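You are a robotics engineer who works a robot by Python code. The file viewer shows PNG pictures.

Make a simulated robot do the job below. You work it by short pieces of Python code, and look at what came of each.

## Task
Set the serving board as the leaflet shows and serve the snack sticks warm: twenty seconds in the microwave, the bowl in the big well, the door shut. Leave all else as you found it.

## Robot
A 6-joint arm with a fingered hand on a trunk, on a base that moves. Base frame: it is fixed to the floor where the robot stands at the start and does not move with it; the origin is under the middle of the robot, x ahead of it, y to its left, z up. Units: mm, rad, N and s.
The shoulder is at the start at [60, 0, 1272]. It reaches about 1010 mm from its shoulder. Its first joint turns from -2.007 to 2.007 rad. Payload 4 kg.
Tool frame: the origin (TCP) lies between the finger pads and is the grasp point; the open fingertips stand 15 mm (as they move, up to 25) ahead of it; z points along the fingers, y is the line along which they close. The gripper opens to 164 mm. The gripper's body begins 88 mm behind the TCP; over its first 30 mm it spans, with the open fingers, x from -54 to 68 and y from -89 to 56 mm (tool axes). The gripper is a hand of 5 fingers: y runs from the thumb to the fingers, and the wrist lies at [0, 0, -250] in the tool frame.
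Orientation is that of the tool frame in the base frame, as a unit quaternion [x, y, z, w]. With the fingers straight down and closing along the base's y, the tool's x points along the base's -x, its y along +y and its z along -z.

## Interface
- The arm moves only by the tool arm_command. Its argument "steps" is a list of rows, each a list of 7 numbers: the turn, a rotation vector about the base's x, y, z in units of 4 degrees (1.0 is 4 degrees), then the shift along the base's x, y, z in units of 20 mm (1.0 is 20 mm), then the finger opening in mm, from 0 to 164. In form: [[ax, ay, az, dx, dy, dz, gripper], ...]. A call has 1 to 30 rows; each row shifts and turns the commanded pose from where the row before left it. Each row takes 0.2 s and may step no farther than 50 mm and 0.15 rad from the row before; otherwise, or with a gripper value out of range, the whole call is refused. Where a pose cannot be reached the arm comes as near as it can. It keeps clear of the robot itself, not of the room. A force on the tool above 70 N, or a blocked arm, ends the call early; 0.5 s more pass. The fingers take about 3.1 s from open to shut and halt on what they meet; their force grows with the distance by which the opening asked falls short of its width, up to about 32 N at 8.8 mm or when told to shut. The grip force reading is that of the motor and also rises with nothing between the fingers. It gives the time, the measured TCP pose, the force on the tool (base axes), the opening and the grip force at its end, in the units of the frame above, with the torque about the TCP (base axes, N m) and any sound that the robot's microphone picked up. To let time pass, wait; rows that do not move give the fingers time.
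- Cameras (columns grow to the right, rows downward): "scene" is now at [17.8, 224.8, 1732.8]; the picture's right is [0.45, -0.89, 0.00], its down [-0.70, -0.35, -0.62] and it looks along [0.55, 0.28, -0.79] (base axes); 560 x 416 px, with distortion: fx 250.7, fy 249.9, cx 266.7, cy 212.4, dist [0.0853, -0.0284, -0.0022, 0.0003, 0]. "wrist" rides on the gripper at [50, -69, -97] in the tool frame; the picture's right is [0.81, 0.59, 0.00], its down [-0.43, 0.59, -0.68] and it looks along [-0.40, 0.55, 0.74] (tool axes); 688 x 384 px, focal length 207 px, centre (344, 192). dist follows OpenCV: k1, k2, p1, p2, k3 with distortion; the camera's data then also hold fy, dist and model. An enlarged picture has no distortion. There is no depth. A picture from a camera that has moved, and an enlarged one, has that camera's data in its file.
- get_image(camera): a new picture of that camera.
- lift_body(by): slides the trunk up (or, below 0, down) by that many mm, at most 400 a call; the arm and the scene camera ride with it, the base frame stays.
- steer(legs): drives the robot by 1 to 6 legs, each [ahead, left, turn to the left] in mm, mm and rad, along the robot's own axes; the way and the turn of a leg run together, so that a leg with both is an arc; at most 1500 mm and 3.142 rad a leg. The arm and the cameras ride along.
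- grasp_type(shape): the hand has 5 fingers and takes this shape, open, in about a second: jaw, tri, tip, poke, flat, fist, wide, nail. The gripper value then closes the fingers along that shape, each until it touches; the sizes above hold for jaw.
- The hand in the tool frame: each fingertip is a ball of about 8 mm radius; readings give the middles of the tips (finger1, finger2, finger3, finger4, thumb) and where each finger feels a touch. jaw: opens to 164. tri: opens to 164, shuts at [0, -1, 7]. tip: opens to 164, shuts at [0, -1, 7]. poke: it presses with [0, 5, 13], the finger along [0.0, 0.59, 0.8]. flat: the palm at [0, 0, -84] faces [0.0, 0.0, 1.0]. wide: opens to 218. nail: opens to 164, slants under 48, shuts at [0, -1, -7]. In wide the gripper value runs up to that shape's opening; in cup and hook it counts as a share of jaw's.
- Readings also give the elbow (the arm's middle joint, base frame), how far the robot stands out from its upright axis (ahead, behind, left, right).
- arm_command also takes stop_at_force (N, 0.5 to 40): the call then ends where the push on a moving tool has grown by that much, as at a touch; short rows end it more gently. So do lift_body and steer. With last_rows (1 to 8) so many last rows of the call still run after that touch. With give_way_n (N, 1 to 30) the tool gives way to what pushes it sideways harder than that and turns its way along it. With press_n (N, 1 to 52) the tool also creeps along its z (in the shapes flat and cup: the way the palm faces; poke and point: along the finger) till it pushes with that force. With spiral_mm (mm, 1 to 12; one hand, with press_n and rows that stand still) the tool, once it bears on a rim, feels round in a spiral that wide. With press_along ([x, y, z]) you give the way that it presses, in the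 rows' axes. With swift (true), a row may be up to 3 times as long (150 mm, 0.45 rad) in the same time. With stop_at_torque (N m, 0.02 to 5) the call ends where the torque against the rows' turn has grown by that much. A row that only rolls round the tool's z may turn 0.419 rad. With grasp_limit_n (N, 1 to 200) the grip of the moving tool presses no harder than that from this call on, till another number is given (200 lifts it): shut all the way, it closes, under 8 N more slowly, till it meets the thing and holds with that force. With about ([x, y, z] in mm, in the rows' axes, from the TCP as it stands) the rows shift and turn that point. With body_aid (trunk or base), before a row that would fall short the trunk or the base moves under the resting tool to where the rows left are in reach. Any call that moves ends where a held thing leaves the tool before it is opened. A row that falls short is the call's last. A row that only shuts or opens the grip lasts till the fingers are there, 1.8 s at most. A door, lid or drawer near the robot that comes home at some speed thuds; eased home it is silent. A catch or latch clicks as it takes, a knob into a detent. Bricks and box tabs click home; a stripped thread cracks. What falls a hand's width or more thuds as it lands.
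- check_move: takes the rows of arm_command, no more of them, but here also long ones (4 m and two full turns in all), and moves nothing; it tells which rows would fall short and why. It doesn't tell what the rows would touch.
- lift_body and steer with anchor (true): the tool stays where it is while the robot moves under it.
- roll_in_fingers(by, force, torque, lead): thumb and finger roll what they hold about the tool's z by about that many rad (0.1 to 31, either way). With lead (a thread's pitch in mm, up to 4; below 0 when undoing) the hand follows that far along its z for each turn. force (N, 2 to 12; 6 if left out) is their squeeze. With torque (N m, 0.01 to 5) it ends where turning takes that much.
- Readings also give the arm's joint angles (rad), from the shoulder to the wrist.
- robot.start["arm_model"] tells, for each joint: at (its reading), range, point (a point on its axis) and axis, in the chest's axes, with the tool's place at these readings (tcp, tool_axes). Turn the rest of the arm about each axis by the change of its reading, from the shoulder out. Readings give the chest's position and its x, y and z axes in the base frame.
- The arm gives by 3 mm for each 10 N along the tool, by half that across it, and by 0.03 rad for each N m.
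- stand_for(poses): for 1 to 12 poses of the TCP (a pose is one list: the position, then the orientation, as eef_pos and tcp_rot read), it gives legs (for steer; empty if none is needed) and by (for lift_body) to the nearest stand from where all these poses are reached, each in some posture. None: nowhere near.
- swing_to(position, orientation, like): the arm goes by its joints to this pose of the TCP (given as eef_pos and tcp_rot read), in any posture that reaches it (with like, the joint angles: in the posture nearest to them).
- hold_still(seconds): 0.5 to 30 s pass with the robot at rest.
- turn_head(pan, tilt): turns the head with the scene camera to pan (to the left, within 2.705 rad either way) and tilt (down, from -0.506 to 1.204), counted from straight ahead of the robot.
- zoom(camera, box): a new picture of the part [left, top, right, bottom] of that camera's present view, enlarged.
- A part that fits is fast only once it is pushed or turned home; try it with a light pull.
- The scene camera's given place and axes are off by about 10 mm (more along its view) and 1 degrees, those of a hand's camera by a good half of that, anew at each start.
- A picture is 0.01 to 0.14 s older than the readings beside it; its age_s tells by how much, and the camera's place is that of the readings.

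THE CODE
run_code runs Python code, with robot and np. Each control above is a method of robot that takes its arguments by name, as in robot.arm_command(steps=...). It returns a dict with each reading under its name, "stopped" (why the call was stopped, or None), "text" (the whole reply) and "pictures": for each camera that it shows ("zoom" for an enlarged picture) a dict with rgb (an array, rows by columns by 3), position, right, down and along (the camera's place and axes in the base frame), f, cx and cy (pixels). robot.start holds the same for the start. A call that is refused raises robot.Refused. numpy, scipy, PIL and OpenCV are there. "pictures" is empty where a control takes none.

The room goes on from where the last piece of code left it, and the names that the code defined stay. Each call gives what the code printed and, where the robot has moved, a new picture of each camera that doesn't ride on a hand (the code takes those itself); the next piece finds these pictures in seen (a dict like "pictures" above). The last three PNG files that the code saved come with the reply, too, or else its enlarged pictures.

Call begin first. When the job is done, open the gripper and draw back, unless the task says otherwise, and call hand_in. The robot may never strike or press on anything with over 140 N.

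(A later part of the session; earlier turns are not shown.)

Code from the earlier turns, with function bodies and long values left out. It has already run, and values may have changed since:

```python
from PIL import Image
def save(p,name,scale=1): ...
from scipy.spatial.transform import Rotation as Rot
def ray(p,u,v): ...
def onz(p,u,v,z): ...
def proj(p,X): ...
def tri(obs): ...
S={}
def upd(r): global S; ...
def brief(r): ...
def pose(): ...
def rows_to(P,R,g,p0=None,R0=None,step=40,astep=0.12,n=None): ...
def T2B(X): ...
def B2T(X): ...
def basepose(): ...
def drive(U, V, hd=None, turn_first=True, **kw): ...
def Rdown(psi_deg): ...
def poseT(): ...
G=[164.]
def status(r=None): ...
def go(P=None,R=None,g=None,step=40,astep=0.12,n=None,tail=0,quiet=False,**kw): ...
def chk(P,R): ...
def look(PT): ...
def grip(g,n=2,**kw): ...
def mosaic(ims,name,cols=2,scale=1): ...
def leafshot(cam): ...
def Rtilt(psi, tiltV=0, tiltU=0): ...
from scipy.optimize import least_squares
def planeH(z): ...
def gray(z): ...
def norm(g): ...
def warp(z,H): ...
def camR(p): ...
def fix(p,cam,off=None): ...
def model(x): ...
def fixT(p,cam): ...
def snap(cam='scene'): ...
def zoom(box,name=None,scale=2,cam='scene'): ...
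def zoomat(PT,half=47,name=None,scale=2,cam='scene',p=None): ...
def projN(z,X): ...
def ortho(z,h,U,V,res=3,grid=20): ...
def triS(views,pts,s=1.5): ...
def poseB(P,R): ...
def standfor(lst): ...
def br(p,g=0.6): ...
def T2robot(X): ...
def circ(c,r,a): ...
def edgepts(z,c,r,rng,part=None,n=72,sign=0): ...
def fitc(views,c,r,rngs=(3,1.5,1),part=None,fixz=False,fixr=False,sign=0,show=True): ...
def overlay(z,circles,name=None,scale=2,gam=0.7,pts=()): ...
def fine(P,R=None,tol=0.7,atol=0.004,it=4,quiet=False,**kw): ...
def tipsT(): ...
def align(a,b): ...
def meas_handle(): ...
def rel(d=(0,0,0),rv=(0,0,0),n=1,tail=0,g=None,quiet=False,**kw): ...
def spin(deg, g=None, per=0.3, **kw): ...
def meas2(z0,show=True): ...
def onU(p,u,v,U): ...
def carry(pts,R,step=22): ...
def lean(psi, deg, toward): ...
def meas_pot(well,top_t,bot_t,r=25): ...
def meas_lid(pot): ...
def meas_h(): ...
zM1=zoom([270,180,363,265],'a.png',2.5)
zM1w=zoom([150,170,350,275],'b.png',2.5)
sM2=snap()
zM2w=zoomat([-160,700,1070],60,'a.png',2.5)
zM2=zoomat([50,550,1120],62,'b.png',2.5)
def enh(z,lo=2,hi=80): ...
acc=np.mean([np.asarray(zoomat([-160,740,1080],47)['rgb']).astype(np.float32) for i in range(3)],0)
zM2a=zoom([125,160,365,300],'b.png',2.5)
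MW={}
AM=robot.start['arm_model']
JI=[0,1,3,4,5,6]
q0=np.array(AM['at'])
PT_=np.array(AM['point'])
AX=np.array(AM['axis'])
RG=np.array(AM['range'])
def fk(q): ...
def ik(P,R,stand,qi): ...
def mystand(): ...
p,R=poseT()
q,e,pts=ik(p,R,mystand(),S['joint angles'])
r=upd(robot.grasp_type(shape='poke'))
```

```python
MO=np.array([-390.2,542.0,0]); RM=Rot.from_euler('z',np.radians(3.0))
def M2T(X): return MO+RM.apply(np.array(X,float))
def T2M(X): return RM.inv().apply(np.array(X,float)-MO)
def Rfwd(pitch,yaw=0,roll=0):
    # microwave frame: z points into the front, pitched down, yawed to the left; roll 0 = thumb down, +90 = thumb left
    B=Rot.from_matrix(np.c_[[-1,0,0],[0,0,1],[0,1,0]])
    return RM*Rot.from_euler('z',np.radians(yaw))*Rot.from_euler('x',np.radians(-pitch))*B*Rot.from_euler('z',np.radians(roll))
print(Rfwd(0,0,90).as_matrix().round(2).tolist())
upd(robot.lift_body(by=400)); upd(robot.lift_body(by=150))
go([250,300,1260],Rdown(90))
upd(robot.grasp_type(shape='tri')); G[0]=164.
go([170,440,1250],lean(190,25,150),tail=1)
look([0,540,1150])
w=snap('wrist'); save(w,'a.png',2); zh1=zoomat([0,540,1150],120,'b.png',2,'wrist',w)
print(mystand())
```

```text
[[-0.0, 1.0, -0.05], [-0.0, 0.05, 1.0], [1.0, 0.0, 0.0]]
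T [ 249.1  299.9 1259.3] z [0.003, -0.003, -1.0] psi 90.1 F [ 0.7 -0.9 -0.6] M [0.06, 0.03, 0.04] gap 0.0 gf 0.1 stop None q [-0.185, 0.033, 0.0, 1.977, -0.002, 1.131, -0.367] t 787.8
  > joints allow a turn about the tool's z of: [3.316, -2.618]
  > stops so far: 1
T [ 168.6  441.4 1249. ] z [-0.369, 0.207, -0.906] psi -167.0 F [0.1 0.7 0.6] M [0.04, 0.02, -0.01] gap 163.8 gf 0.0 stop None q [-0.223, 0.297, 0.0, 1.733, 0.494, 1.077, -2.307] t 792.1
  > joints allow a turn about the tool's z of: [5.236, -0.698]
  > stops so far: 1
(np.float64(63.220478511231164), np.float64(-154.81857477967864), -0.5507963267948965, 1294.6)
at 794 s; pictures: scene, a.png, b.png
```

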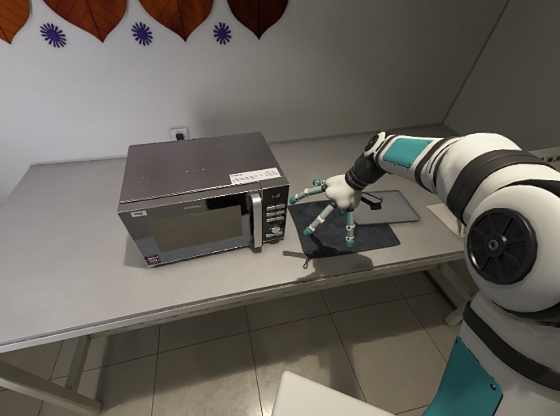

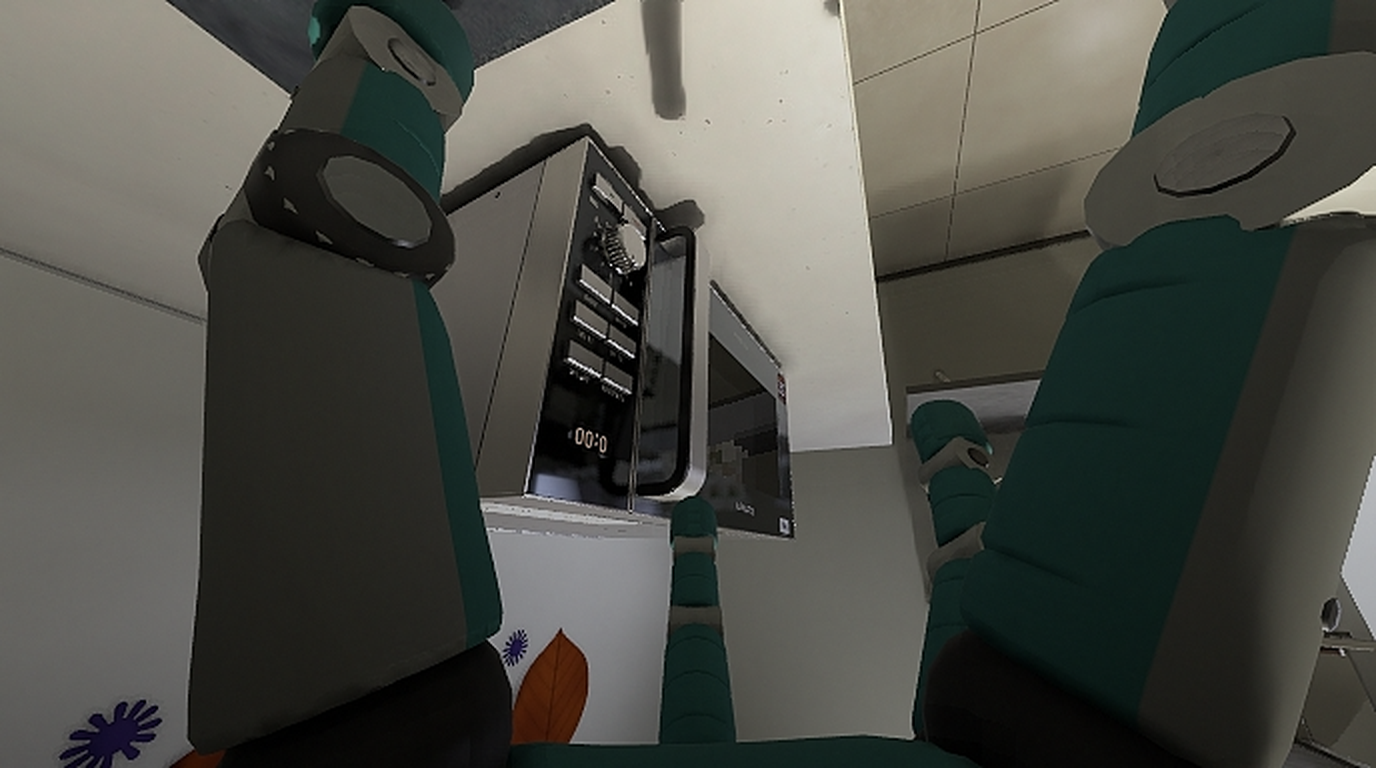

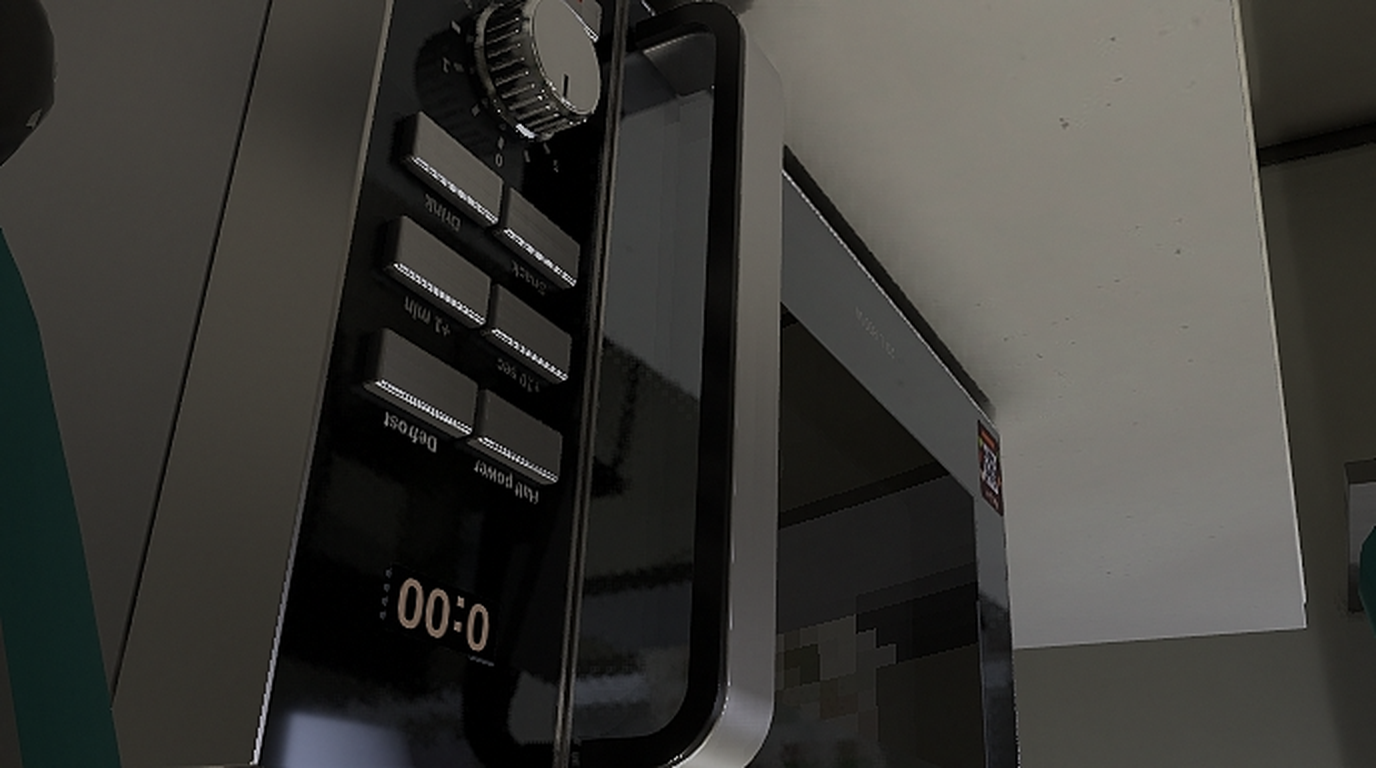

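```python
def vline(obs):
    A=np.zeros((2,2));b=np.zeros(2)
    for p,u,v in obs:
        o,d=ray(p,u,v); d=d[:2]/np.linalg.norm(d[:2]); M=np.eye(2)-np.outer(d,d); A+=M; b+=M@o[:2]
    return np.r_[np.linalg.solve(A,b),0]
fl=T2M(vline([(zh1,780/2,350/2),(zM2,433/2.5,450/2.5)])); fr=T2M(vline([(zh1,735/2,350/2),(zM2,575/2.5,450/2.5)]))
print(fl,fr)
def onMx(p,u,v,x):
    o,d=ray(p,u,v); o=T2M(o); d=RM.inv().apply(d); return o+d*(x-o[0])/d[0]
def onMy(p,u,v,y):
    o,d=ray(p,u,v); o=T2M(o); d=RM.inv().apply(d); return o+d*(y-o[1])/d[1]
print('back right',onMx(zh1,703/2,350/2,fr[0]))
K10,e=tri([(zM1,722/2.5,479/2.5),(zM2,712/2.5,350/2.5),(zh1,533/2,328/2)]); print('K10',K10,T2M(K10),e)
KS=np.array([85.7,561.2,1040.]); print(T2M(KS),T2M([70,544.9,1083]),{k:T2M(v) for k,v in MW.items()})
# sphere model of the poke hand
def finger(ang,pts):
    u=np.array([np.sin(ang),np.cos(ang),0]); P=[u*r+[0,0,z] for r,z in pts]; out=[]
    for a,b in zip(P[:-1],P[1:]):
        for t in np.linspace(0,1,5): out.append(np.r_[a+(b-a)*t,11])
    return out
POKE=[]
for a in (36,-36,108,-108): POKE+=finger(np.radians(a),[(42,-84),(72.6,-47),(52.8,-24.5),(25,-29)])
THUMB=finger(np.pi,[(42,-84),(36,-38),(14.7,-16.6)])
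BODY=[np.r_[42*np.sin(a),42*np.cos(a),z,14] for a in np.radians(np.arange(0,360,20)) for z in (-100,-120)]+[np.r_[50,-69,-97,20],np.r_[55,-76,-112,20]]+[np.r_[0,0,z,46] for z in (-150,-180,-210)]+[np.r_[0,0,-250,62]]
def boxd(P,lo,hi): 
    d=np.maximum(np.maximum(np.array(lo)-P,P-np.array(hi)),0); return np.linalg.norm(d,axis=1)
def clear(sph,P,R):
    sph=np.array(sph); X=np.array([T2M(x) for x in P+R.apply(sph[:,:3])]); r=sph[:,3]
    return dict(panel=(boxd(X,[0,-4,1005],[504,400,1272])-r).min(),handle=(boxd(X,[373,-47,1018],[403,0,1262])-r).min(),knob=(boxd(X,[443,-22,1066],[477,0,1100])-r).min(),table=(X[:,2]-r-991).min())
for nm,K in (('10',K10),('start',KS)):
    best=[]
    for pitch in (0,10,20,30):
        for yaw in (0,10,20,30):
            for roll in (-90,-45,0,45,90,135):
                R=Rfwd(pitch,yaw,roll); P=K-RM.apply([0,8,0])-R.apply([0,1.8,5.8])
                c=clear(POKE+THUMB+BODY,P,R); best.append((round(min(c.values()),1),pitch,yaw,roll,{k:round(v) for k,v in c.items()}))
    best.sort(key=lambda t:-t[0]); print(nm); [print(b) for b in best[:10]]
```

```text
[372.9 -43.5   0. ] [401.4 -44.3   0. ]
back right [ 401.4  -34.1 1147.3]
K10 [  51.4  558.6 1154.4] [ 441.8   -6.6 1154.4] [0.9, 0.2, 0.8]
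[ 476.3   -5.7 1040. ] [ 459.7  -21.2 1083. ] {'TL': array([  -0.2,    0.3, 1272.5]), 'BL': array([   0.1,   -0.2, 1006.5]), 'TR': array([ 503.8,    0.4, 1271.4]), 'BR': array([ 500.5,   -4.9, 1009.2]), 'doorTR': array([ 410.2,    0.2, 1272.4]), 'hTL': array([ 374.7,   -1.7, 1259.8]), 'hTR': array([ 400.3,   -2.1, 1260. ]), 'winTR': array([ 338.7,    0.5, 1220.5]), 'winBL': array([  56.7,   -0.3, 1067.4])}
10
(np.float64(14.1), 0, 20, 90, {'panel': 14, 'handle': 15, 'knob': 17, 'table': 83})
(np.float64(8.6), 10, 20, 90, {'panel': 9, 'handle': 15, 'knob': 24, 'table': 94})
(np.float64(7.1), 10, 30, -90, {'panel': 9, 'handle': 7, 'knob': 9, 'table': 94})
(np.float64(6.5), 0, 10, 90, {'panel': 22, 'handle': 6, 'knob': 18, 'table': 83})
(np.float64(6.1), 10, 10, 90, {'panel': 17, 'handle': 6, 'knob': 26, 'table': 94})
(np.float64(5.6), 10, 20, 135, {'panel': 11, 'handle': 6, 'knob': 17, 'table': 92})
(np.float64(5.4), 0, 30, 90, {'panel': 5, 'handle': 22, 'knob': 17, 'table': 83})
(np.float64(5.0), 10, 20, 0, {'panel': 10, 'handle': 5, 'knob': 32, 'table': 87})
(np.float64(4.8), 20, 10, 90, {'panel': 10, 'handle': 5, 'knob': 34, 'table': 106})
(np.float64(3.7), 0, 20, -90, {'panel': 15, 'handle': 4, 'knob': 4, 'table': 83})
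start
(np.float64(-3.2), 30, 10, 135, {'panel': -3, 'handle': 23, 'knob': -2, 'table': 3})
(np.float64(-3.3), 30, 10, -90, {'panel': -3, 'handle': 10, 'knob': 0, 'table': 5})
(np.float64(-3.8), 20, 10, 0, {'panel': 8, 'handle': 20, 'knob': 0, 'table': -4})
(np.float64(-3.8), 20, 20, 0, {'panel': 3, 'handle': 30, 'knob': 5, 'table': -4})
(np.float64(-3.8), 20, 30, 0, {'panel': -2, 'handle': 41, 'knob': 9, 'table': -4})
(np.float64(-3.9), 30, 0, 135, {'panel': 1, 'handle': 12, 'knob': -4, 'table': 3})
(np.float64(-4.8), 20, 0, 0, {'panel': 13, 'handle': 8, 'knob': -5, 'table': -4})
(np.float64(-4.9), 30, 20, 45, {'panel': -3, 'handle': 16, 'knob': -5, 'table': 7})
(np.float64(-5.2), 30, 0, -90, {'panel': 0, 'handle': 5, 'knob': -5, 'table': 5})
(np.float64(-5.3), 30, 10, 45, {'panel': -2, 'handle': 4, 'knob': -5, 'table': 7})
at 794 s; pictures: none, as the robot has not moved
```

```python
SPH=np.array(POKE+THUMB+BODY)
def clear(sph,P,R):
    X=RM.inv().apply(P+R.apply(sph[:,:3])-MO); r=sph[:,3]
    kn=np.hypot(np.maximum(np.hypot(X[:,0]-459.7,X[:,2]-1083)-17,0),np.maximum(-22-X[:,1],0))
    return dict(panel=min((boxd(X,[0,0,1005],[504,400,1272])-r).min(),(boxd(X,[425,-6,1115],[493,0,1192])-r).min(),(boxd(X,[425,-6,1032],[459,0,1048])-r).min()),handle=(boxd(X,[373,-45,1018],[403,0,1262])-r).min(),knob=(kn-r).min(),table=(X[:,2]-r-993).min())
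KSa=M2T([479,-5.7,1041])
best=[]
for pitch in range(16,40,2):
    for yaw in range(0,50,5):
        for roll in range(-180,180,10):
            R=Rfwd(pitch,yaw,roll); P=KSa-RM.apply([0,8,0])-R.apply([0,1.8,5.8])
            c=clear(SPH,P,R); best.append((round(float(min(c.values())),1),pitch,yaw,roll,{k:round(v) for k,v in c.items()}))
best.sort(key=lambda t:-t[0]); [print(b) for b in best[:12]];
```

```text
(6.6, 32, 40, -160, {'panel': 7, 'handle': 38, 'knob': 7, 'table': 7})
(6.3, 32, 45, -160, {'panel': 6, 'handle': 41, 'knob': 7, 'table': 7})
(6.1, 32, 35, -160, {'panel': 8, 'handle': 34, 'knob': 6, 'table': 7})
(5.8, 34, 40, -160, {'panel': 7, 'handle': 36, 'knob': 6, 'table': 10})
(5.7, 28, 45, -170, {'panel': 8, 'handle': 44, 'knob': 6, 'table': 6})
(5.6, 32, 30, -160, {'panel': 9, 'handle': 29, 'knob': 6, 'table': 7})
(5.4, 34, 35, -160, {'panel': 8, 'handle': 32, 'knob': 5, 'table': 10})
(5.2, 34, 45, -160, {'panel': 5, 'handle': 40, 'knob': 6, 'table': 10})
(5.1, 24, 45, -180, {'panel': 7, 'handle': 47, 'knob': 5, 'table': 6})
(5.1, 32, 40, -150, {'panel': 6, 'handle': 40, 'knob': 5, 'table': 5})
(5.0, 28, 40, -170, {'panel': 10, 'handle': 40, 'knob': 5, 'table': 6})
(5.0, 36, 40, -160, {'panel': 6, 'handle': 34, 'knob': 5, 'table': 13})
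at 794 s; pictures: none, as the robot has not moved
```

```python
nM=RM.apply([0,1,0]); xM=RM.apply([1,0,0])
grip(40,3)
Rkey=Rdown(93+28+108)
f4=np.mean([np.array(upd(robot.hold_still(seconds=0.5))['fingertips'])[3] for i in range(3)],0); print(f4)
K10c=M2T([441.8,-5,1154.2])
Pk=K10c-nM*(8+20)-Rkey.apply(f4); print(Pk)
go(Pk-nM*40+[0,0,40],Rkey); go(Pk,Rkey,step=12,stop_at_force=4); fine(Pk,Rkey,it=2)
look([50,550,1130])
zs=zoomat(K10c+[10,0,10],55,None)
tp=tipsT()[3]; print(T2M(tp))
overlay(zs,[],'a.png',2.5,pts=[K10c,tp,tp+nM*28]);
```

```text
[-111.3  -36.3   -9.2]
[ 112.9  431.8 1145. ]
T [ 115.   390.9 1187.2] z [-0.004, -0.004, -1.0] psi -131.0 F [-0.3  0.  -0.1] M [-0.02, -0.0, 0.02] gap 40.4 gf 0.0 stop None q [-0.504, 0.278, 0.0, 1.862, 0.003, 1.002, -2.475] t 800.5
  > joints allow a turn about the tool's z of: [5.411, -0.524]
  > stops so far: 1
T [ 113.3  432.3 1145.8] z [0.0, 0.004, -1.0] psi -131.1 F [-0.  -0.1 -0.1] M [-0.02, 0.01, 0.0] gap 40.4 gf 0.0 stop None q [-0.513, 0.431, 0.0, 1.759, 0.003, 0.946, -2.464] t 803.2
  > joints allow a turn about the tool's z of: [5.411, -0.524]
  > stops so far: 1
T [ 112.3  430.6 1142.9] z [0.006, -0.01, -1.0] psi -131.1 F [-0.3  0.3  0. ] M [-0.04, -0.01, 0.0] gap 40.4 gf 0.1 stop None q [-0.517, 0.44, 0.0, 1.754, -0.005, 0.956, -2.454] t 804.2
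  > joints allow a turn about the tool's z of: [5.411, -0.524]
  > stops so far: 1
[ 441.4  -34.2 1151.3]
at 805 s; pictures: scene, a.png
```

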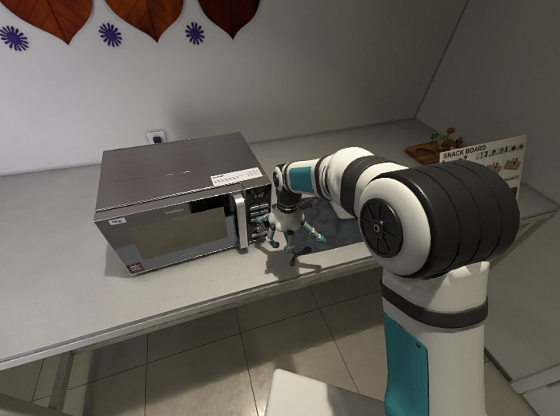

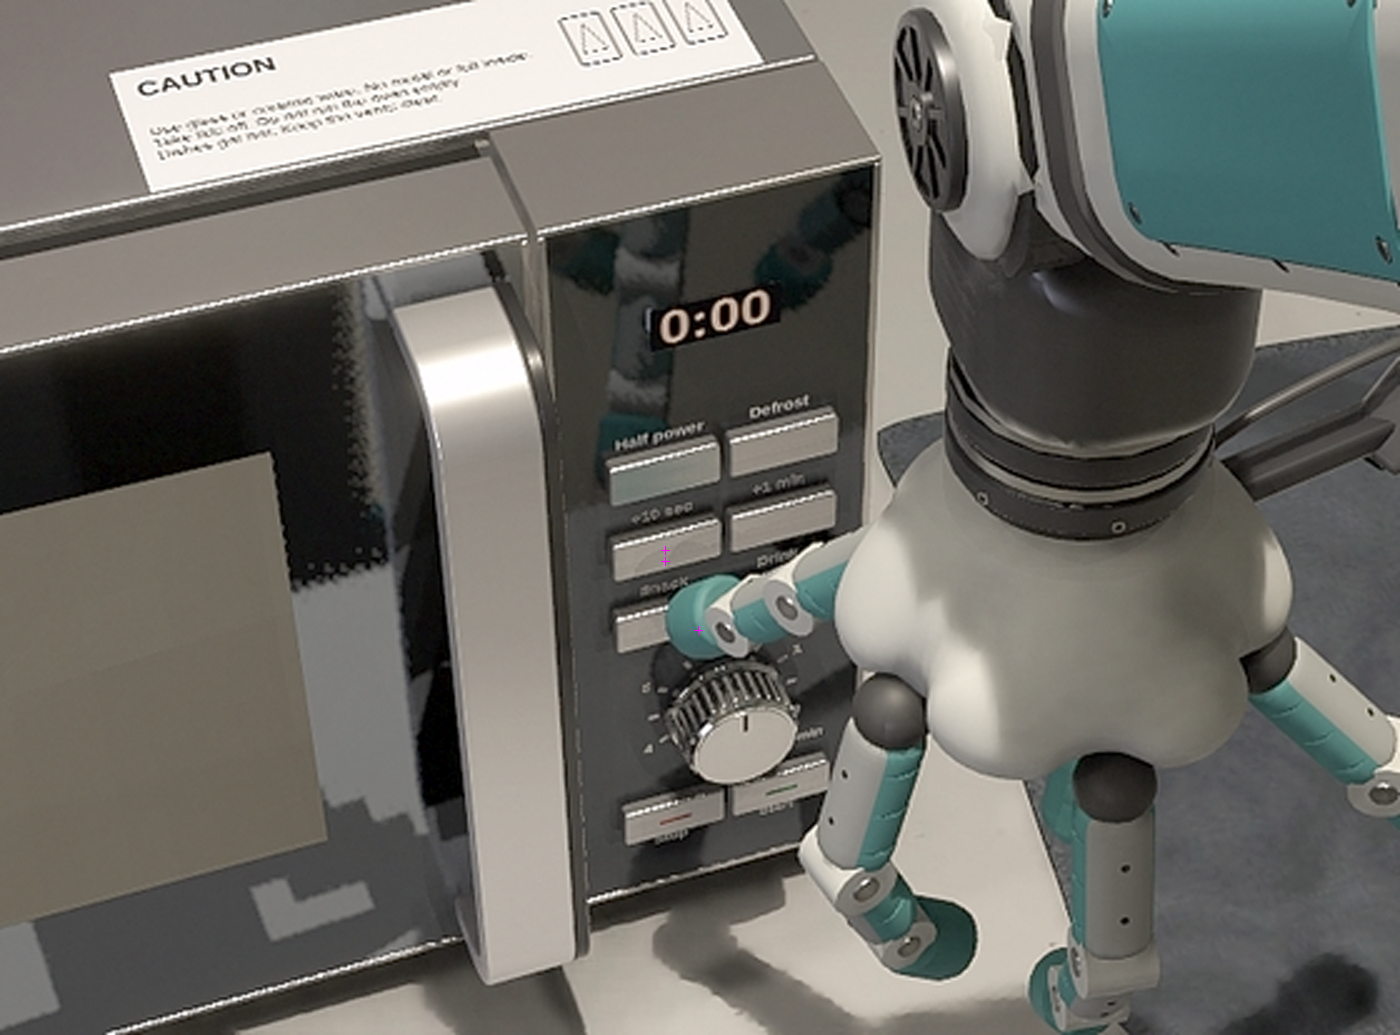

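```python
def row(d,g=None): return list(map(float,np.r_[0,0,0,T2B(d)/20,G[0] if g is None else g]))
def press(maxd,force=6,stepd=1.5):
    n=int(np.ceil(maxd/stepd))
    rows=[row(nM*stepd)]*n+[row(-nM*5)]*2
    r=upd(robot.arm_command(steps=rows,stop_at_force=force,last_rows=2)); status(r); print('tip',T2M(tipsT()[3])); return r
rel(nM*11+[0,0,2.5],n=3,tail=1)
print('tip',T2M(tipsT()[3]))
r=press(16,6)
zs=zoomat(K10c+[10,0,30],47,'a.png',2)
```

```text
T [ 111.5  442.1 1145.2] z [0.004, -0.006, -1.0] psi -131.1 F [-0.   0.4 -1.1] M [0.01, 0.03, -0.02] gap 40.4 gf 0.1 stop None q [-0.518, 0.463, 0.0, 1.709, -0.005, 0.976, -2.452] t 806.3
  > joints allow a turn about the tool's z of: [5.411, -0.524]
  > stops so far: 1
tip [ 441.1  -22.9 1153.2]
T [ 111.5  444.2 1144.7] z [0.006, -0.01, -1.0] psi -130.5 F [ 0.9 -2.8 -1.8] M [-0.03, -0.05, 0.12] gap 40.4 gf 0.1 stop None q [-0.52, 0.471, 0.0, 1.698, -0.005, 0.977, -2.464] t 809.9
  > touch: [-, -, -, [-125.1, -46.1, -16.4], -]
  > joints allow a turn about the tool's z of: [5.411, -0.524]
  > a touch in row 11; it went on from row 12
  > heard: click
  > stops so far: 1
tip [ 437.3  -15.6 1158.9]
at 810 s; pictures: scene, a.png
```

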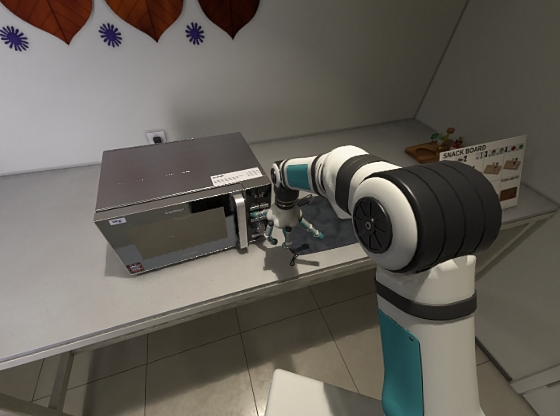

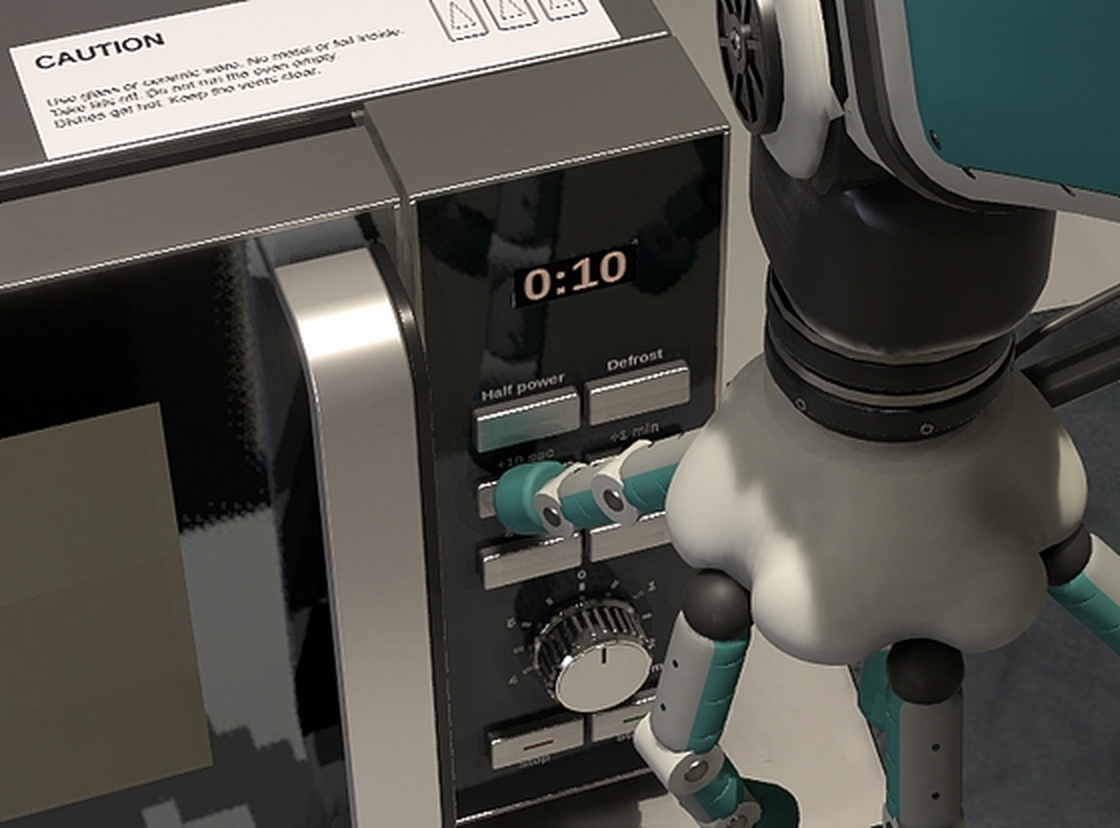

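```python
r=rel(-nM*16,n=2,tail=3); print(S['fingertips'],'tip',T2M(tipsT()[3]))
r=upd(robot.hold_still(seconds=1.0)); print(S['fingertips'],'tip',T2M(tipsT()[3]))
zs=zoomat(K10c+[10,0,30],47,'a.png',2)
```

```text
T [ 110.6  428.5 1146.1] z [0.004, -0.004, -1.0] psi -130.6 F [ 0.5  0.9 -0.6] M [-0.02, -0.02, -0.01] gap 40.4 gf 0.1 stop None q [-0.518, 0.429, 0.0, 1.761, -0.003, 0.955, -2.463] t 811.0
  > mean force: [-0.1, -0.12, 0.02]
  > joints allow a turn about the tool's z of: [5.411, -0.524]
  > stops so far: 1
[[113.0, -36.7, -11.6], [15.8, 23.1, 6.7], [-16.2, 21.6, 6.3], [-111.5, -36.3, -10.2], [-0.2, -27.9, 6.0]] tip [ 438.5  -36.3 1155.6]
[[113.0, -36.7, -11.6], [15.8, 23.1, 6.7], [-16.2, 21.6, 6.3], [-111.8, -37.2, -9.8], [-0.2, -27.9, 6.0]] tip [ 438.9  -35.6 1155.2]
at 812 s; pictures: scene, a.png
```

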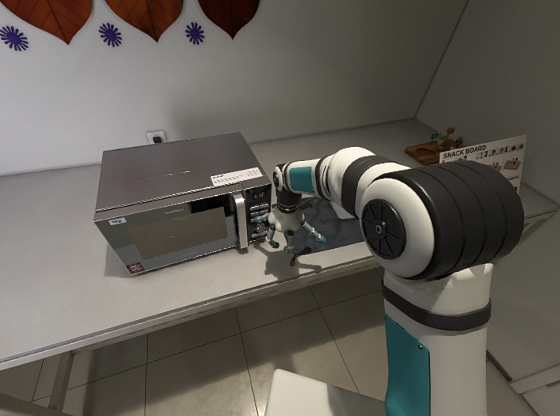

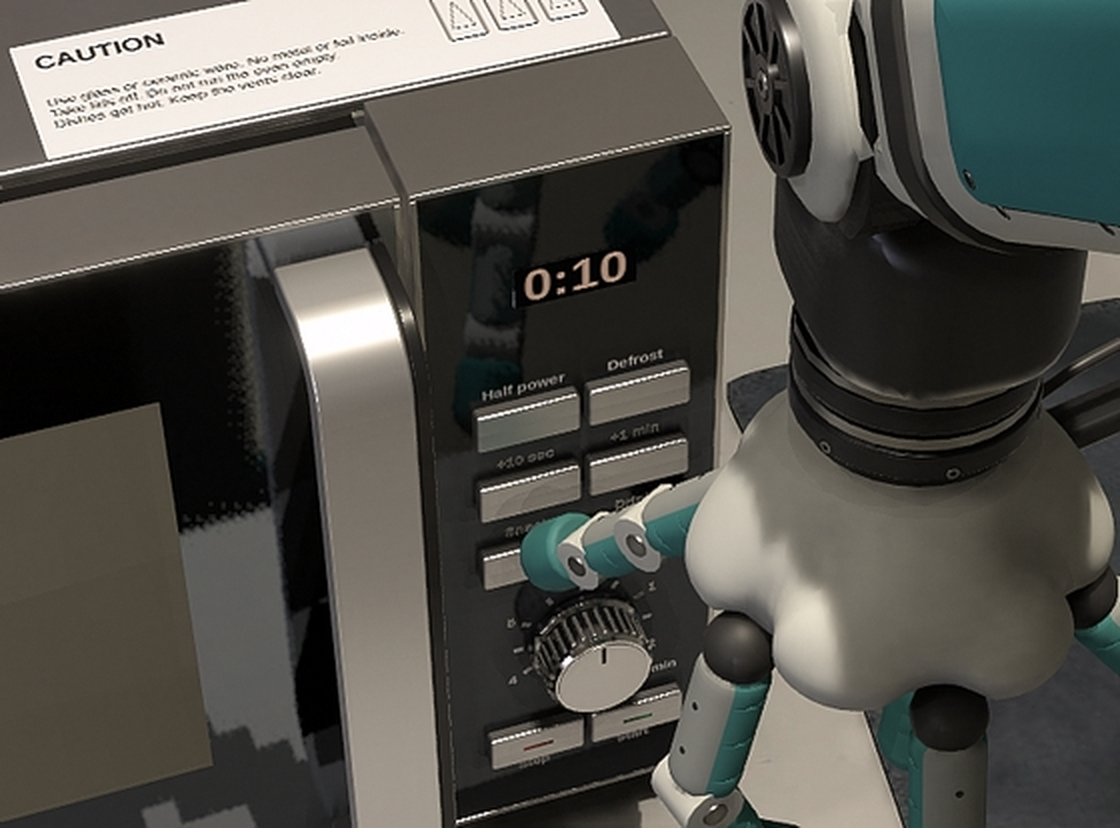

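```python
def press(maxd,force=6,stepd=1.5,back=12):
    n=int(np.ceil(maxd/stepd))
    rows=[row(nM*stepd)]*n+[row(-nM*back)]*2
    r=upd(robot.arm_command(steps=rows,stop_at_force=force,last_rows=2)); status(r); print('tip',T2M(tipsT()[3])); return r
rel(nM*13+xM*2+[0,0,-1.5],n=3,tail=1)
print('tip',T2M(tipsT()[3]))
r=press(16,6)
zs=zoomat(K10c+[10,0,30],47,'a.png',2)
```

```text
T [ 114.3  441.2 1142.9] z [0.004, -0.006, -1.0] psi -130.6 F [-0.3  0.7  0.1] M [-0.01, 0.02, 0.03] gap 40.4 gf 0.1 stop None q [-0.515, 0.466, 0.0, 1.712, -0.003, 0.97, -2.466] t 813.0
  > joints allow a turn about the tool's z of: [5.411, -0.524]
  > stops so far: 1
tip [ 442.1  -21.9 1153.4]
T [ 113.1  430.2 1145.2] z [0.002, -0.004, -1.0] psi -130.8 F [ 0.2 -0.2 -1.4] M [-0.0, -0.01, 0.04] gap 40.4 gf 0.1 stop None q [-0.515, 0.436, 0.0, 1.756, -0.002, 0.951, -2.464] t 816.6
  > joints allow a turn about the tool's z of: [5.411, -0.524]
  > a touch in row 11; it went on from row 12
  > heard: click
  > stops so far: 1
tip [ 440.6  -32.6 1156.1]
at 817 s; pictures: scene, a.png
```

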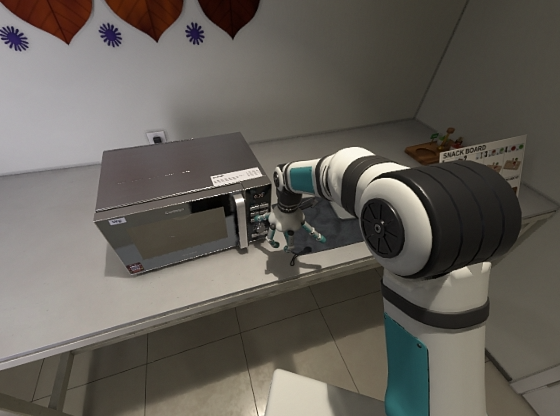

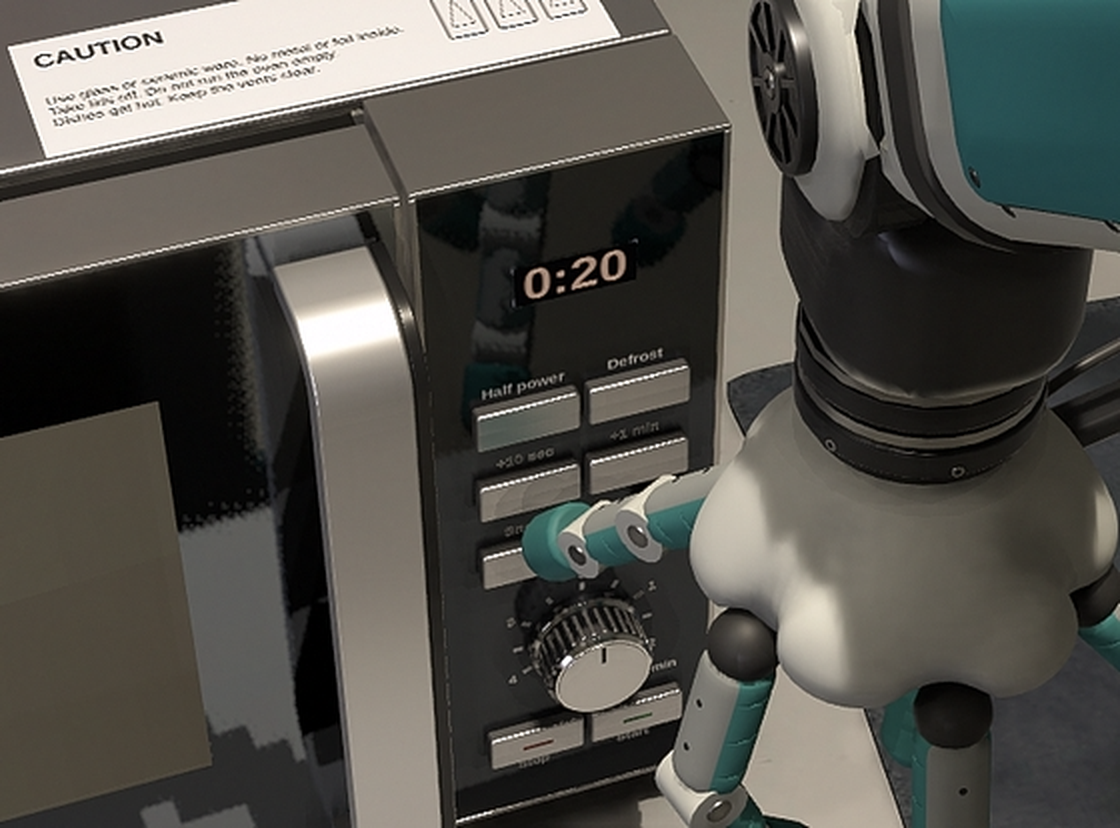

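```python
Rkey2=Rdown(93+35+108)
KSc=M2T([480,-5,1039.5])
Pk=KSc-nM*(8+22)-Rkey2.apply(f4)
rel(-nM*25,n=1,quiet=True)
go(Pk-nM*25+[0,0,30],Rkey2,step=30); go(Pk-nM*25,Rkey2,step=10,stop_at_force=4)
go(Pk+nM*11,Rkey2,step=8,stop_at_force=3,tail=1)
tp=np.mean([tipsT()[3] for i in range(1)],0); print(T2M(tp), T2M(poseT()[0]+poseT()[1].apply(f4)))
zs=zoomat(KSc+[0,0,40],47,None)
overlay(zs,[],'a.png',2.5,pts=[KSc,tp,tp+nM*19]);
```

```text
T [ 166.5  416.3 1061.1] z [0.002, -0.004, -1.0] psi -124.2 F [0.4 0.8 0.1] M [0.03, -0.0, 0.03] gap 40.4 gf 0.1 stop None q [-0.414, 0.545, 0.0, 1.831, -0.002, 0.766, -2.684] t 818.8
  > joints allow a turn about the tool's z of: [5.585, -0.349]
  > stops so far: 1
T [ 163.4  414.5 1029.9] z [-0.004, 0.008, -1.0] psi -124.0 F [ 0.4  0.7 -0.1] M [0.01, 0.02, -0.01] gap 40.4 gf 0.0 stop None q [-0.415, 0.597, 0.0, 1.843, 0.007, 0.693, -2.688] t 820.4
  > joints allow a turn about the tool's z of: [5.585, -0.175]
  > stops so far: 1
T [ 163.   453.2 1030. ] z [0.008, -0.004, -1.0] psi -124.2 F [ 0.   0.6 -0.3] M [0.01, 0.01, -0.01] gap 40.4 gf 0.2 stop None q [-0.429, 0.677, 0.0, 1.698, -0.009, 0.766, -2.662] t 822.3
  > joints allow a turn about the tool's z of: [5.585, -0.349]
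  > stops so far: 1
[ 479.8  -19.4 1040.4] [ 481.   -21.4 1038.3]
at 822 s; pictures: scene, a.png
```

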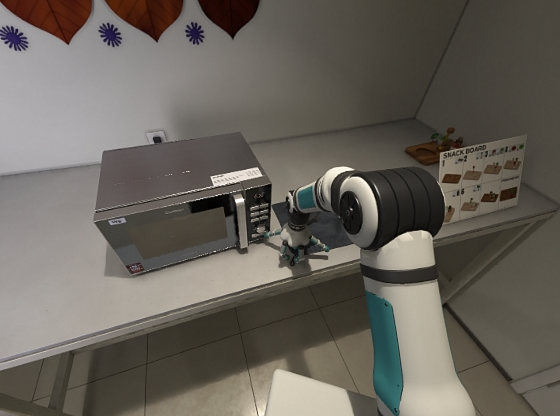

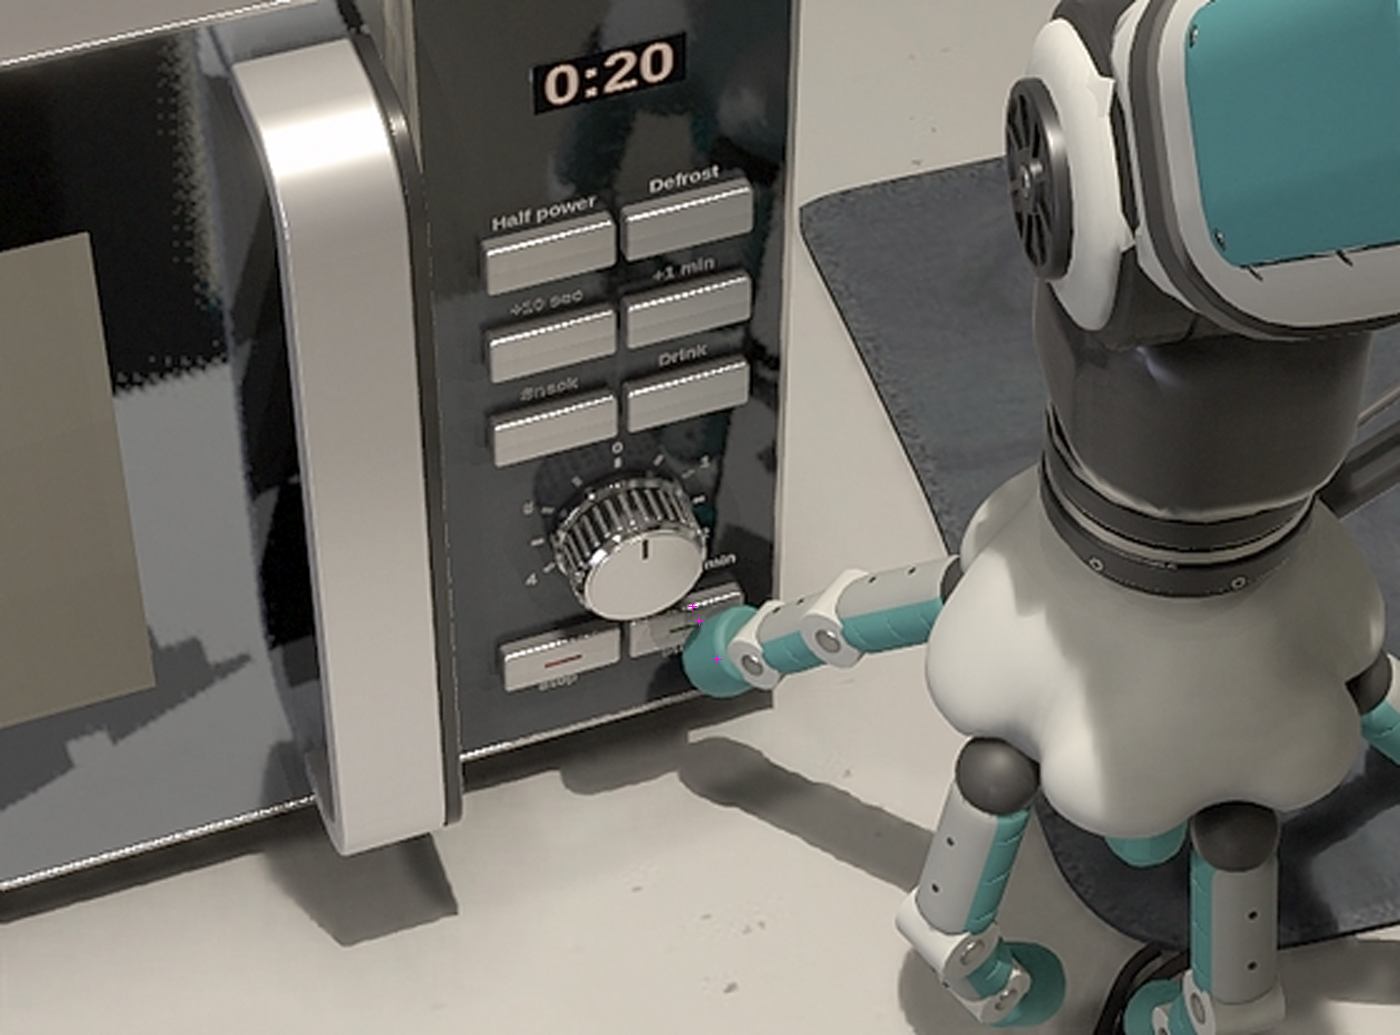

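```python
status()
print(tipsT())
z=zoomat(M2T(np.array([460,-5,1120.])),60,'p.png',1)
```

```text
T [ 163.   453.2 1030. ] z [0.008, -0.004, -1.0] psi -124.2 F [ 0.   0.6 -0.3] M [0.01, 0.01, -0.01] gap 40.4 gf 0.2 stop None q [-0.429, 0.677, 0.0, 1.698, -0.009, 0.766, -2.662] t 822.3
  > joints allow a turn about the tool's z of: [5.585, -0.349]
  > stops so far: 1
[[ 277.   420.1 1042.6]
 [ 163.1  425.2 1023.4]
 [ 137.5  444.4 1023.5]
 [  90.   547.7 1040.4]
 [ 178.5  476.4 1024. ]]
at 822 s; pictures: p.png
```

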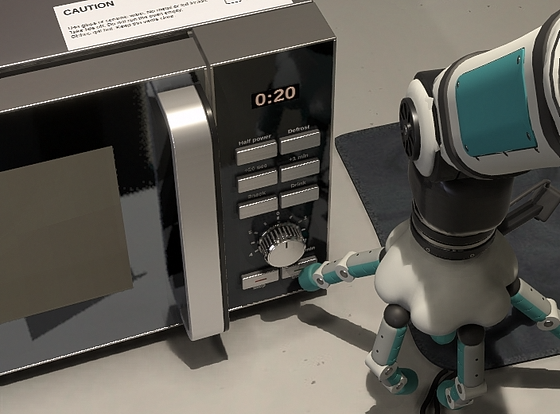

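```python
r=press(14,6)
print(r['text'][-600:])
z=zoomat(M2T(np.array([460,-5,1120.])),60,'p.png',1)
```

```text
T [ 160.4  451.4 1030.6] z [0.004, -0.002, -1.0] psi -123.8 F [ 0.  -0.4  0.5] M [0.01, -0.0, -0.02] gap 40.4 gf 0.0 stop None q [-0.433, 0.675, 0.0, 1.702, -0.007, 0.763, -2.667] t 825.6
  > joints allow a turn about the tool's z of: [5.585, -0.349]
  > a touch in row 11; it went on from row 12
  > heard: click
  > stops so far: 1
tip [ 475.8  -18.  1044.2]
, [15.8, 23.1, 6.7], [-16.2, 21.6, 6.3], [-116.1, -39.6, -14.1], [-0.2, -27.9, 6.0]]
joint angles: [-0.433, 0.675, 0.0, 1.702, -0.007, 0.763, -2.667]
elbow: [182.2, 43.6, 1550.2]
joints allow a turn about the tool's z of: [5.585, -0.349]
a touch in row 11; it went on from row 12
trunk travel left (down, up): [-824.0, 166.0]
robot x, y, heading: [-41.0, -162.0, 0.384]
stands out: [664.0, 348.0, 363.0, 308.0]
chest position: [-41.2, -161.8, 1296.9]
chest axes: [[0.9272, 0.3747, -0.0015], [-0.3747, 0.9272, -0.0017], [0.0007, 0.0021, 1.0]]
head pan, tilt: [0.25, 0.799]
heard: click
stops so far: 1
at 826 s; pictures: scene, p.png
```

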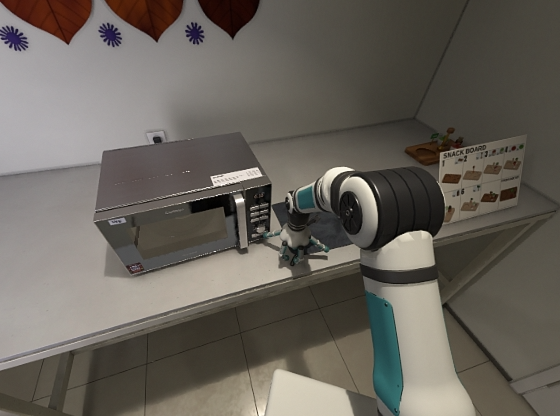

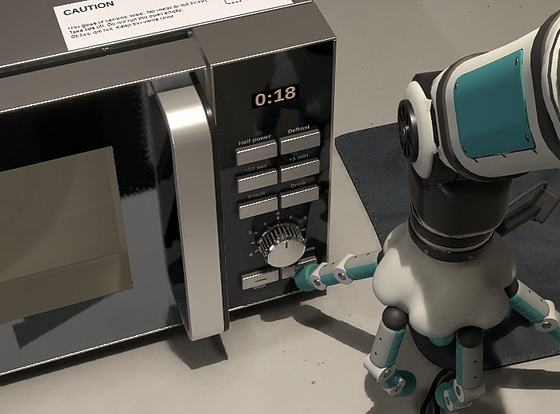

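```python
rel(-nM*50+np.array([20,0,0]),n=3)
zL1=zoomat(np.array([-197,700,1100.]),75,'l1.png',1.5)
print(S['time'] if 'time' in S else None)
```

```text
T [ 183.9  400.4 1030.3] z [0.004, -0.002, -1.0] psi -123.8 F [ 0.6 -0.2 -0.3] M [0.01, 0.01, 0.04] gap 40.4 gf 0.0 stop None q [-0.375, 0.583, 0.0, 1.871, -0.007, 0.686, -2.721] t 831.2
  > joints allow a turn about the tool's z of: [5.585, -0.175]
  > stops so far: 1
None
at 831 s; pictures: scene, l1.png
```

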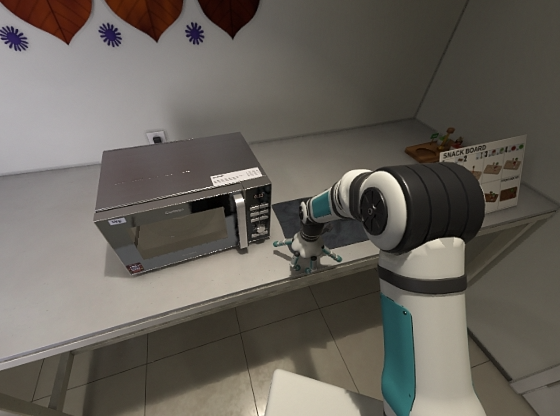

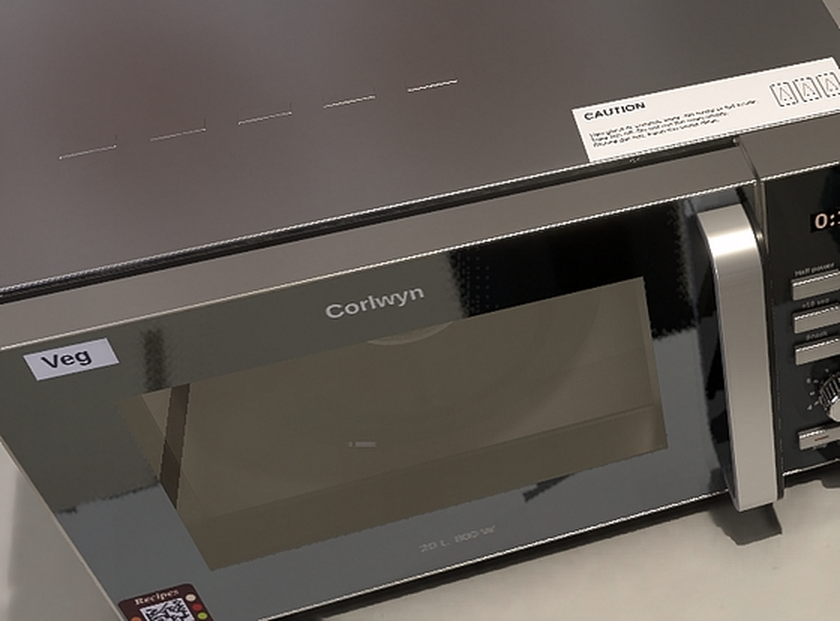

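```python
r=upd(robot.hold_still(seconds=7)); print([l for l in r['text'].split('\n') if 'heard' in l or 'time' in l])
z1=zoomat(M2T(np.array([460,-5,1170.])),30,None,1)
r=upd(robot.hold_still(seconds=8)); print([l for l in r['text'].split('\n') if 'heard' in l or 'time' in l])
z2=zoomat(M2T(np.array([460,-5,1170.])),30,None,1)
mosaic([z1['rgb'],z2['rgb']],'m.png',2,1)
```

```text
[]
[]
at 851 s; pictures: scene, m.png
```

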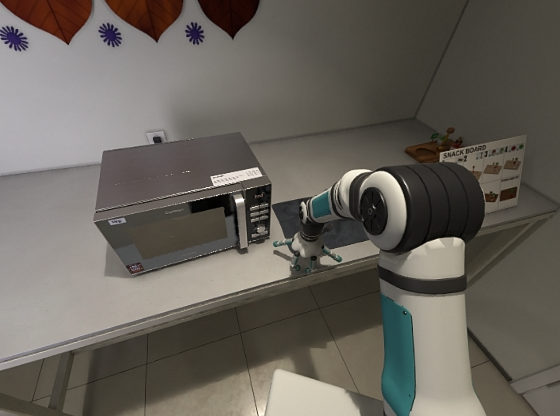

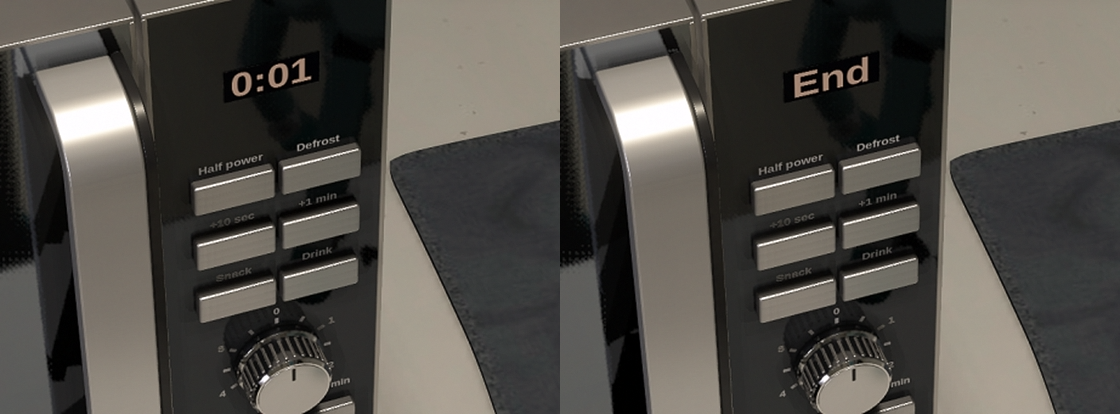

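```python
print(RG, JI, mystand())
HG=np.array([8,17.])
def doorpt(p,a):
    a=np.radians(-a); c,s=np.cos(a),np.sin(a); d=np.array(p[:2])-HG
    return M2T(np.array([HG[0]+c*d[0]-s*d[1],HG[1]+s*d[0]+c*d[1],p[2]]))
q0=S['joint angles']
for st in [mystand(),(-100,-250,-0.55,1295),(-200,-300,-0.55,1295),(-300,-300,-0.3,1295)]:
    print(st)
    q=[0,0.5,0,1.8,0,-1,0]
    for a in [0,15,30,45,60,75,90]:
        q,e,pts=ik(doorpt([387,-31,1170],a),Rfwd(0,-a,90),st,q)
        print(a,np.round(q,2),round(e,1))
```

```text
[[-2.   2. ]
 [-0.3  2.7]
 [ 0.   0. ]
 [ 0.   2.6]
 [-2.9  2.9]
 [-1.4  1.4]
 [-3.   3. ]] [0, 1, 3, 4, 5, 6] (np.float64(63.220478511231164), np.float64(-154.81857477967864), -0.5507963267948965, 1296.9)
(np.float64(63.220478511231164), np.float64(-154.81857477967864), -0.5507963267948965, 1296.9)
0 [-1.2  1.   0.   2.1  0.2 -1.4  0.4] 37.0
15 [-1.4  0.8  0.   2.3  0.7 -1.4  0.2] 66.7
30 [-1.7  0.7  0.   2.3  1.3 -1.4  0.1] 106.9
45 [-1.9  0.8  0.   2.2  1.6 -1.4 -0. ] 165.9
60 [-1.9  0.9  0.   2.1  1.9 -1.4 -0. ] 235.8
75 [-1.9  1.   0.   1.9  2.2 -1.4 -0.1] 312.0
90 [-1.9  1.1  0.   1.7  2.5 -1.4 -0. ] 381.7
(-100, -250, -0.55, 1295)
0 [-0.8  1.2  0.   1.8 -0.2 -1.4  0.6] 7.5
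15 [-1.   1.   0.   2.1  0.2 -1.4  0.4] 39.0
30 [-1.2  0.8  0.   2.3  0.8 -1.4  0.2] 69.3
45 [-1.5  0.7  0.   2.3  1.3 -1.4  0. ] 112.4
60 [-1.7  0.8  0.   2.2  1.7 -1.4 -0. ] 173.6
75 [-1.8  0.9  0.   2.1  2.  -1.4  0. ] 240.7
90 [-1.9  1.   0.   1.9  2.2 -1.4  0.1] 308.7
(-200, -300, -0.55, 1295)
0 [-0.6  1.3  0.   1.5 -0.5 -1.3  0.7] 0.0
15 [-0.7  1.1  0.   1.9 -0.  -1.4  0.4] 18.9
30 [-1.   0.9  0.   2.2  0.5 -1.4  0.3] 50.2
45 [-1.2  0.8  0.   2.3  1.1 -1.4  0.1] 85.8
60 [-1.4  0.8  0.   2.2  1.5 -1.4 -0. ] 139.5
75 [-1.6  0.8  0.   2.1  1.8 -1.4 -0. ] 205.9
90 [-1.7  1.   0.   1.9  2.1 -1.4  0. ] 274.9
(-300, -300, -0.3, 1295)
0 [-0.2  1.4  0.   1.4 -0.7 -1.3  0.8] 0.0
15 [-0.3  1.2  0.   1.8 -0.3 -1.4  0.6] 10.9
30 [-0.4  1.   0.   2.1  0.2 -1.4  0.4] 41.4
45 [-0.7  0.8  0.   2.3  0.8 -1.4  0.2] 70.8
60 [-1.   0.7  0.   2.3  1.3 -1.4  0. ] 112.8
75 [-1.2  0.8  0.   2.3  1.7 -1.4 -0. ] 173.3
90 [-1.3  0.9  0.   2.1  2.  -1.4  0. ] 239.3
at 851 s; pictures: none, as the robot has not moved
```

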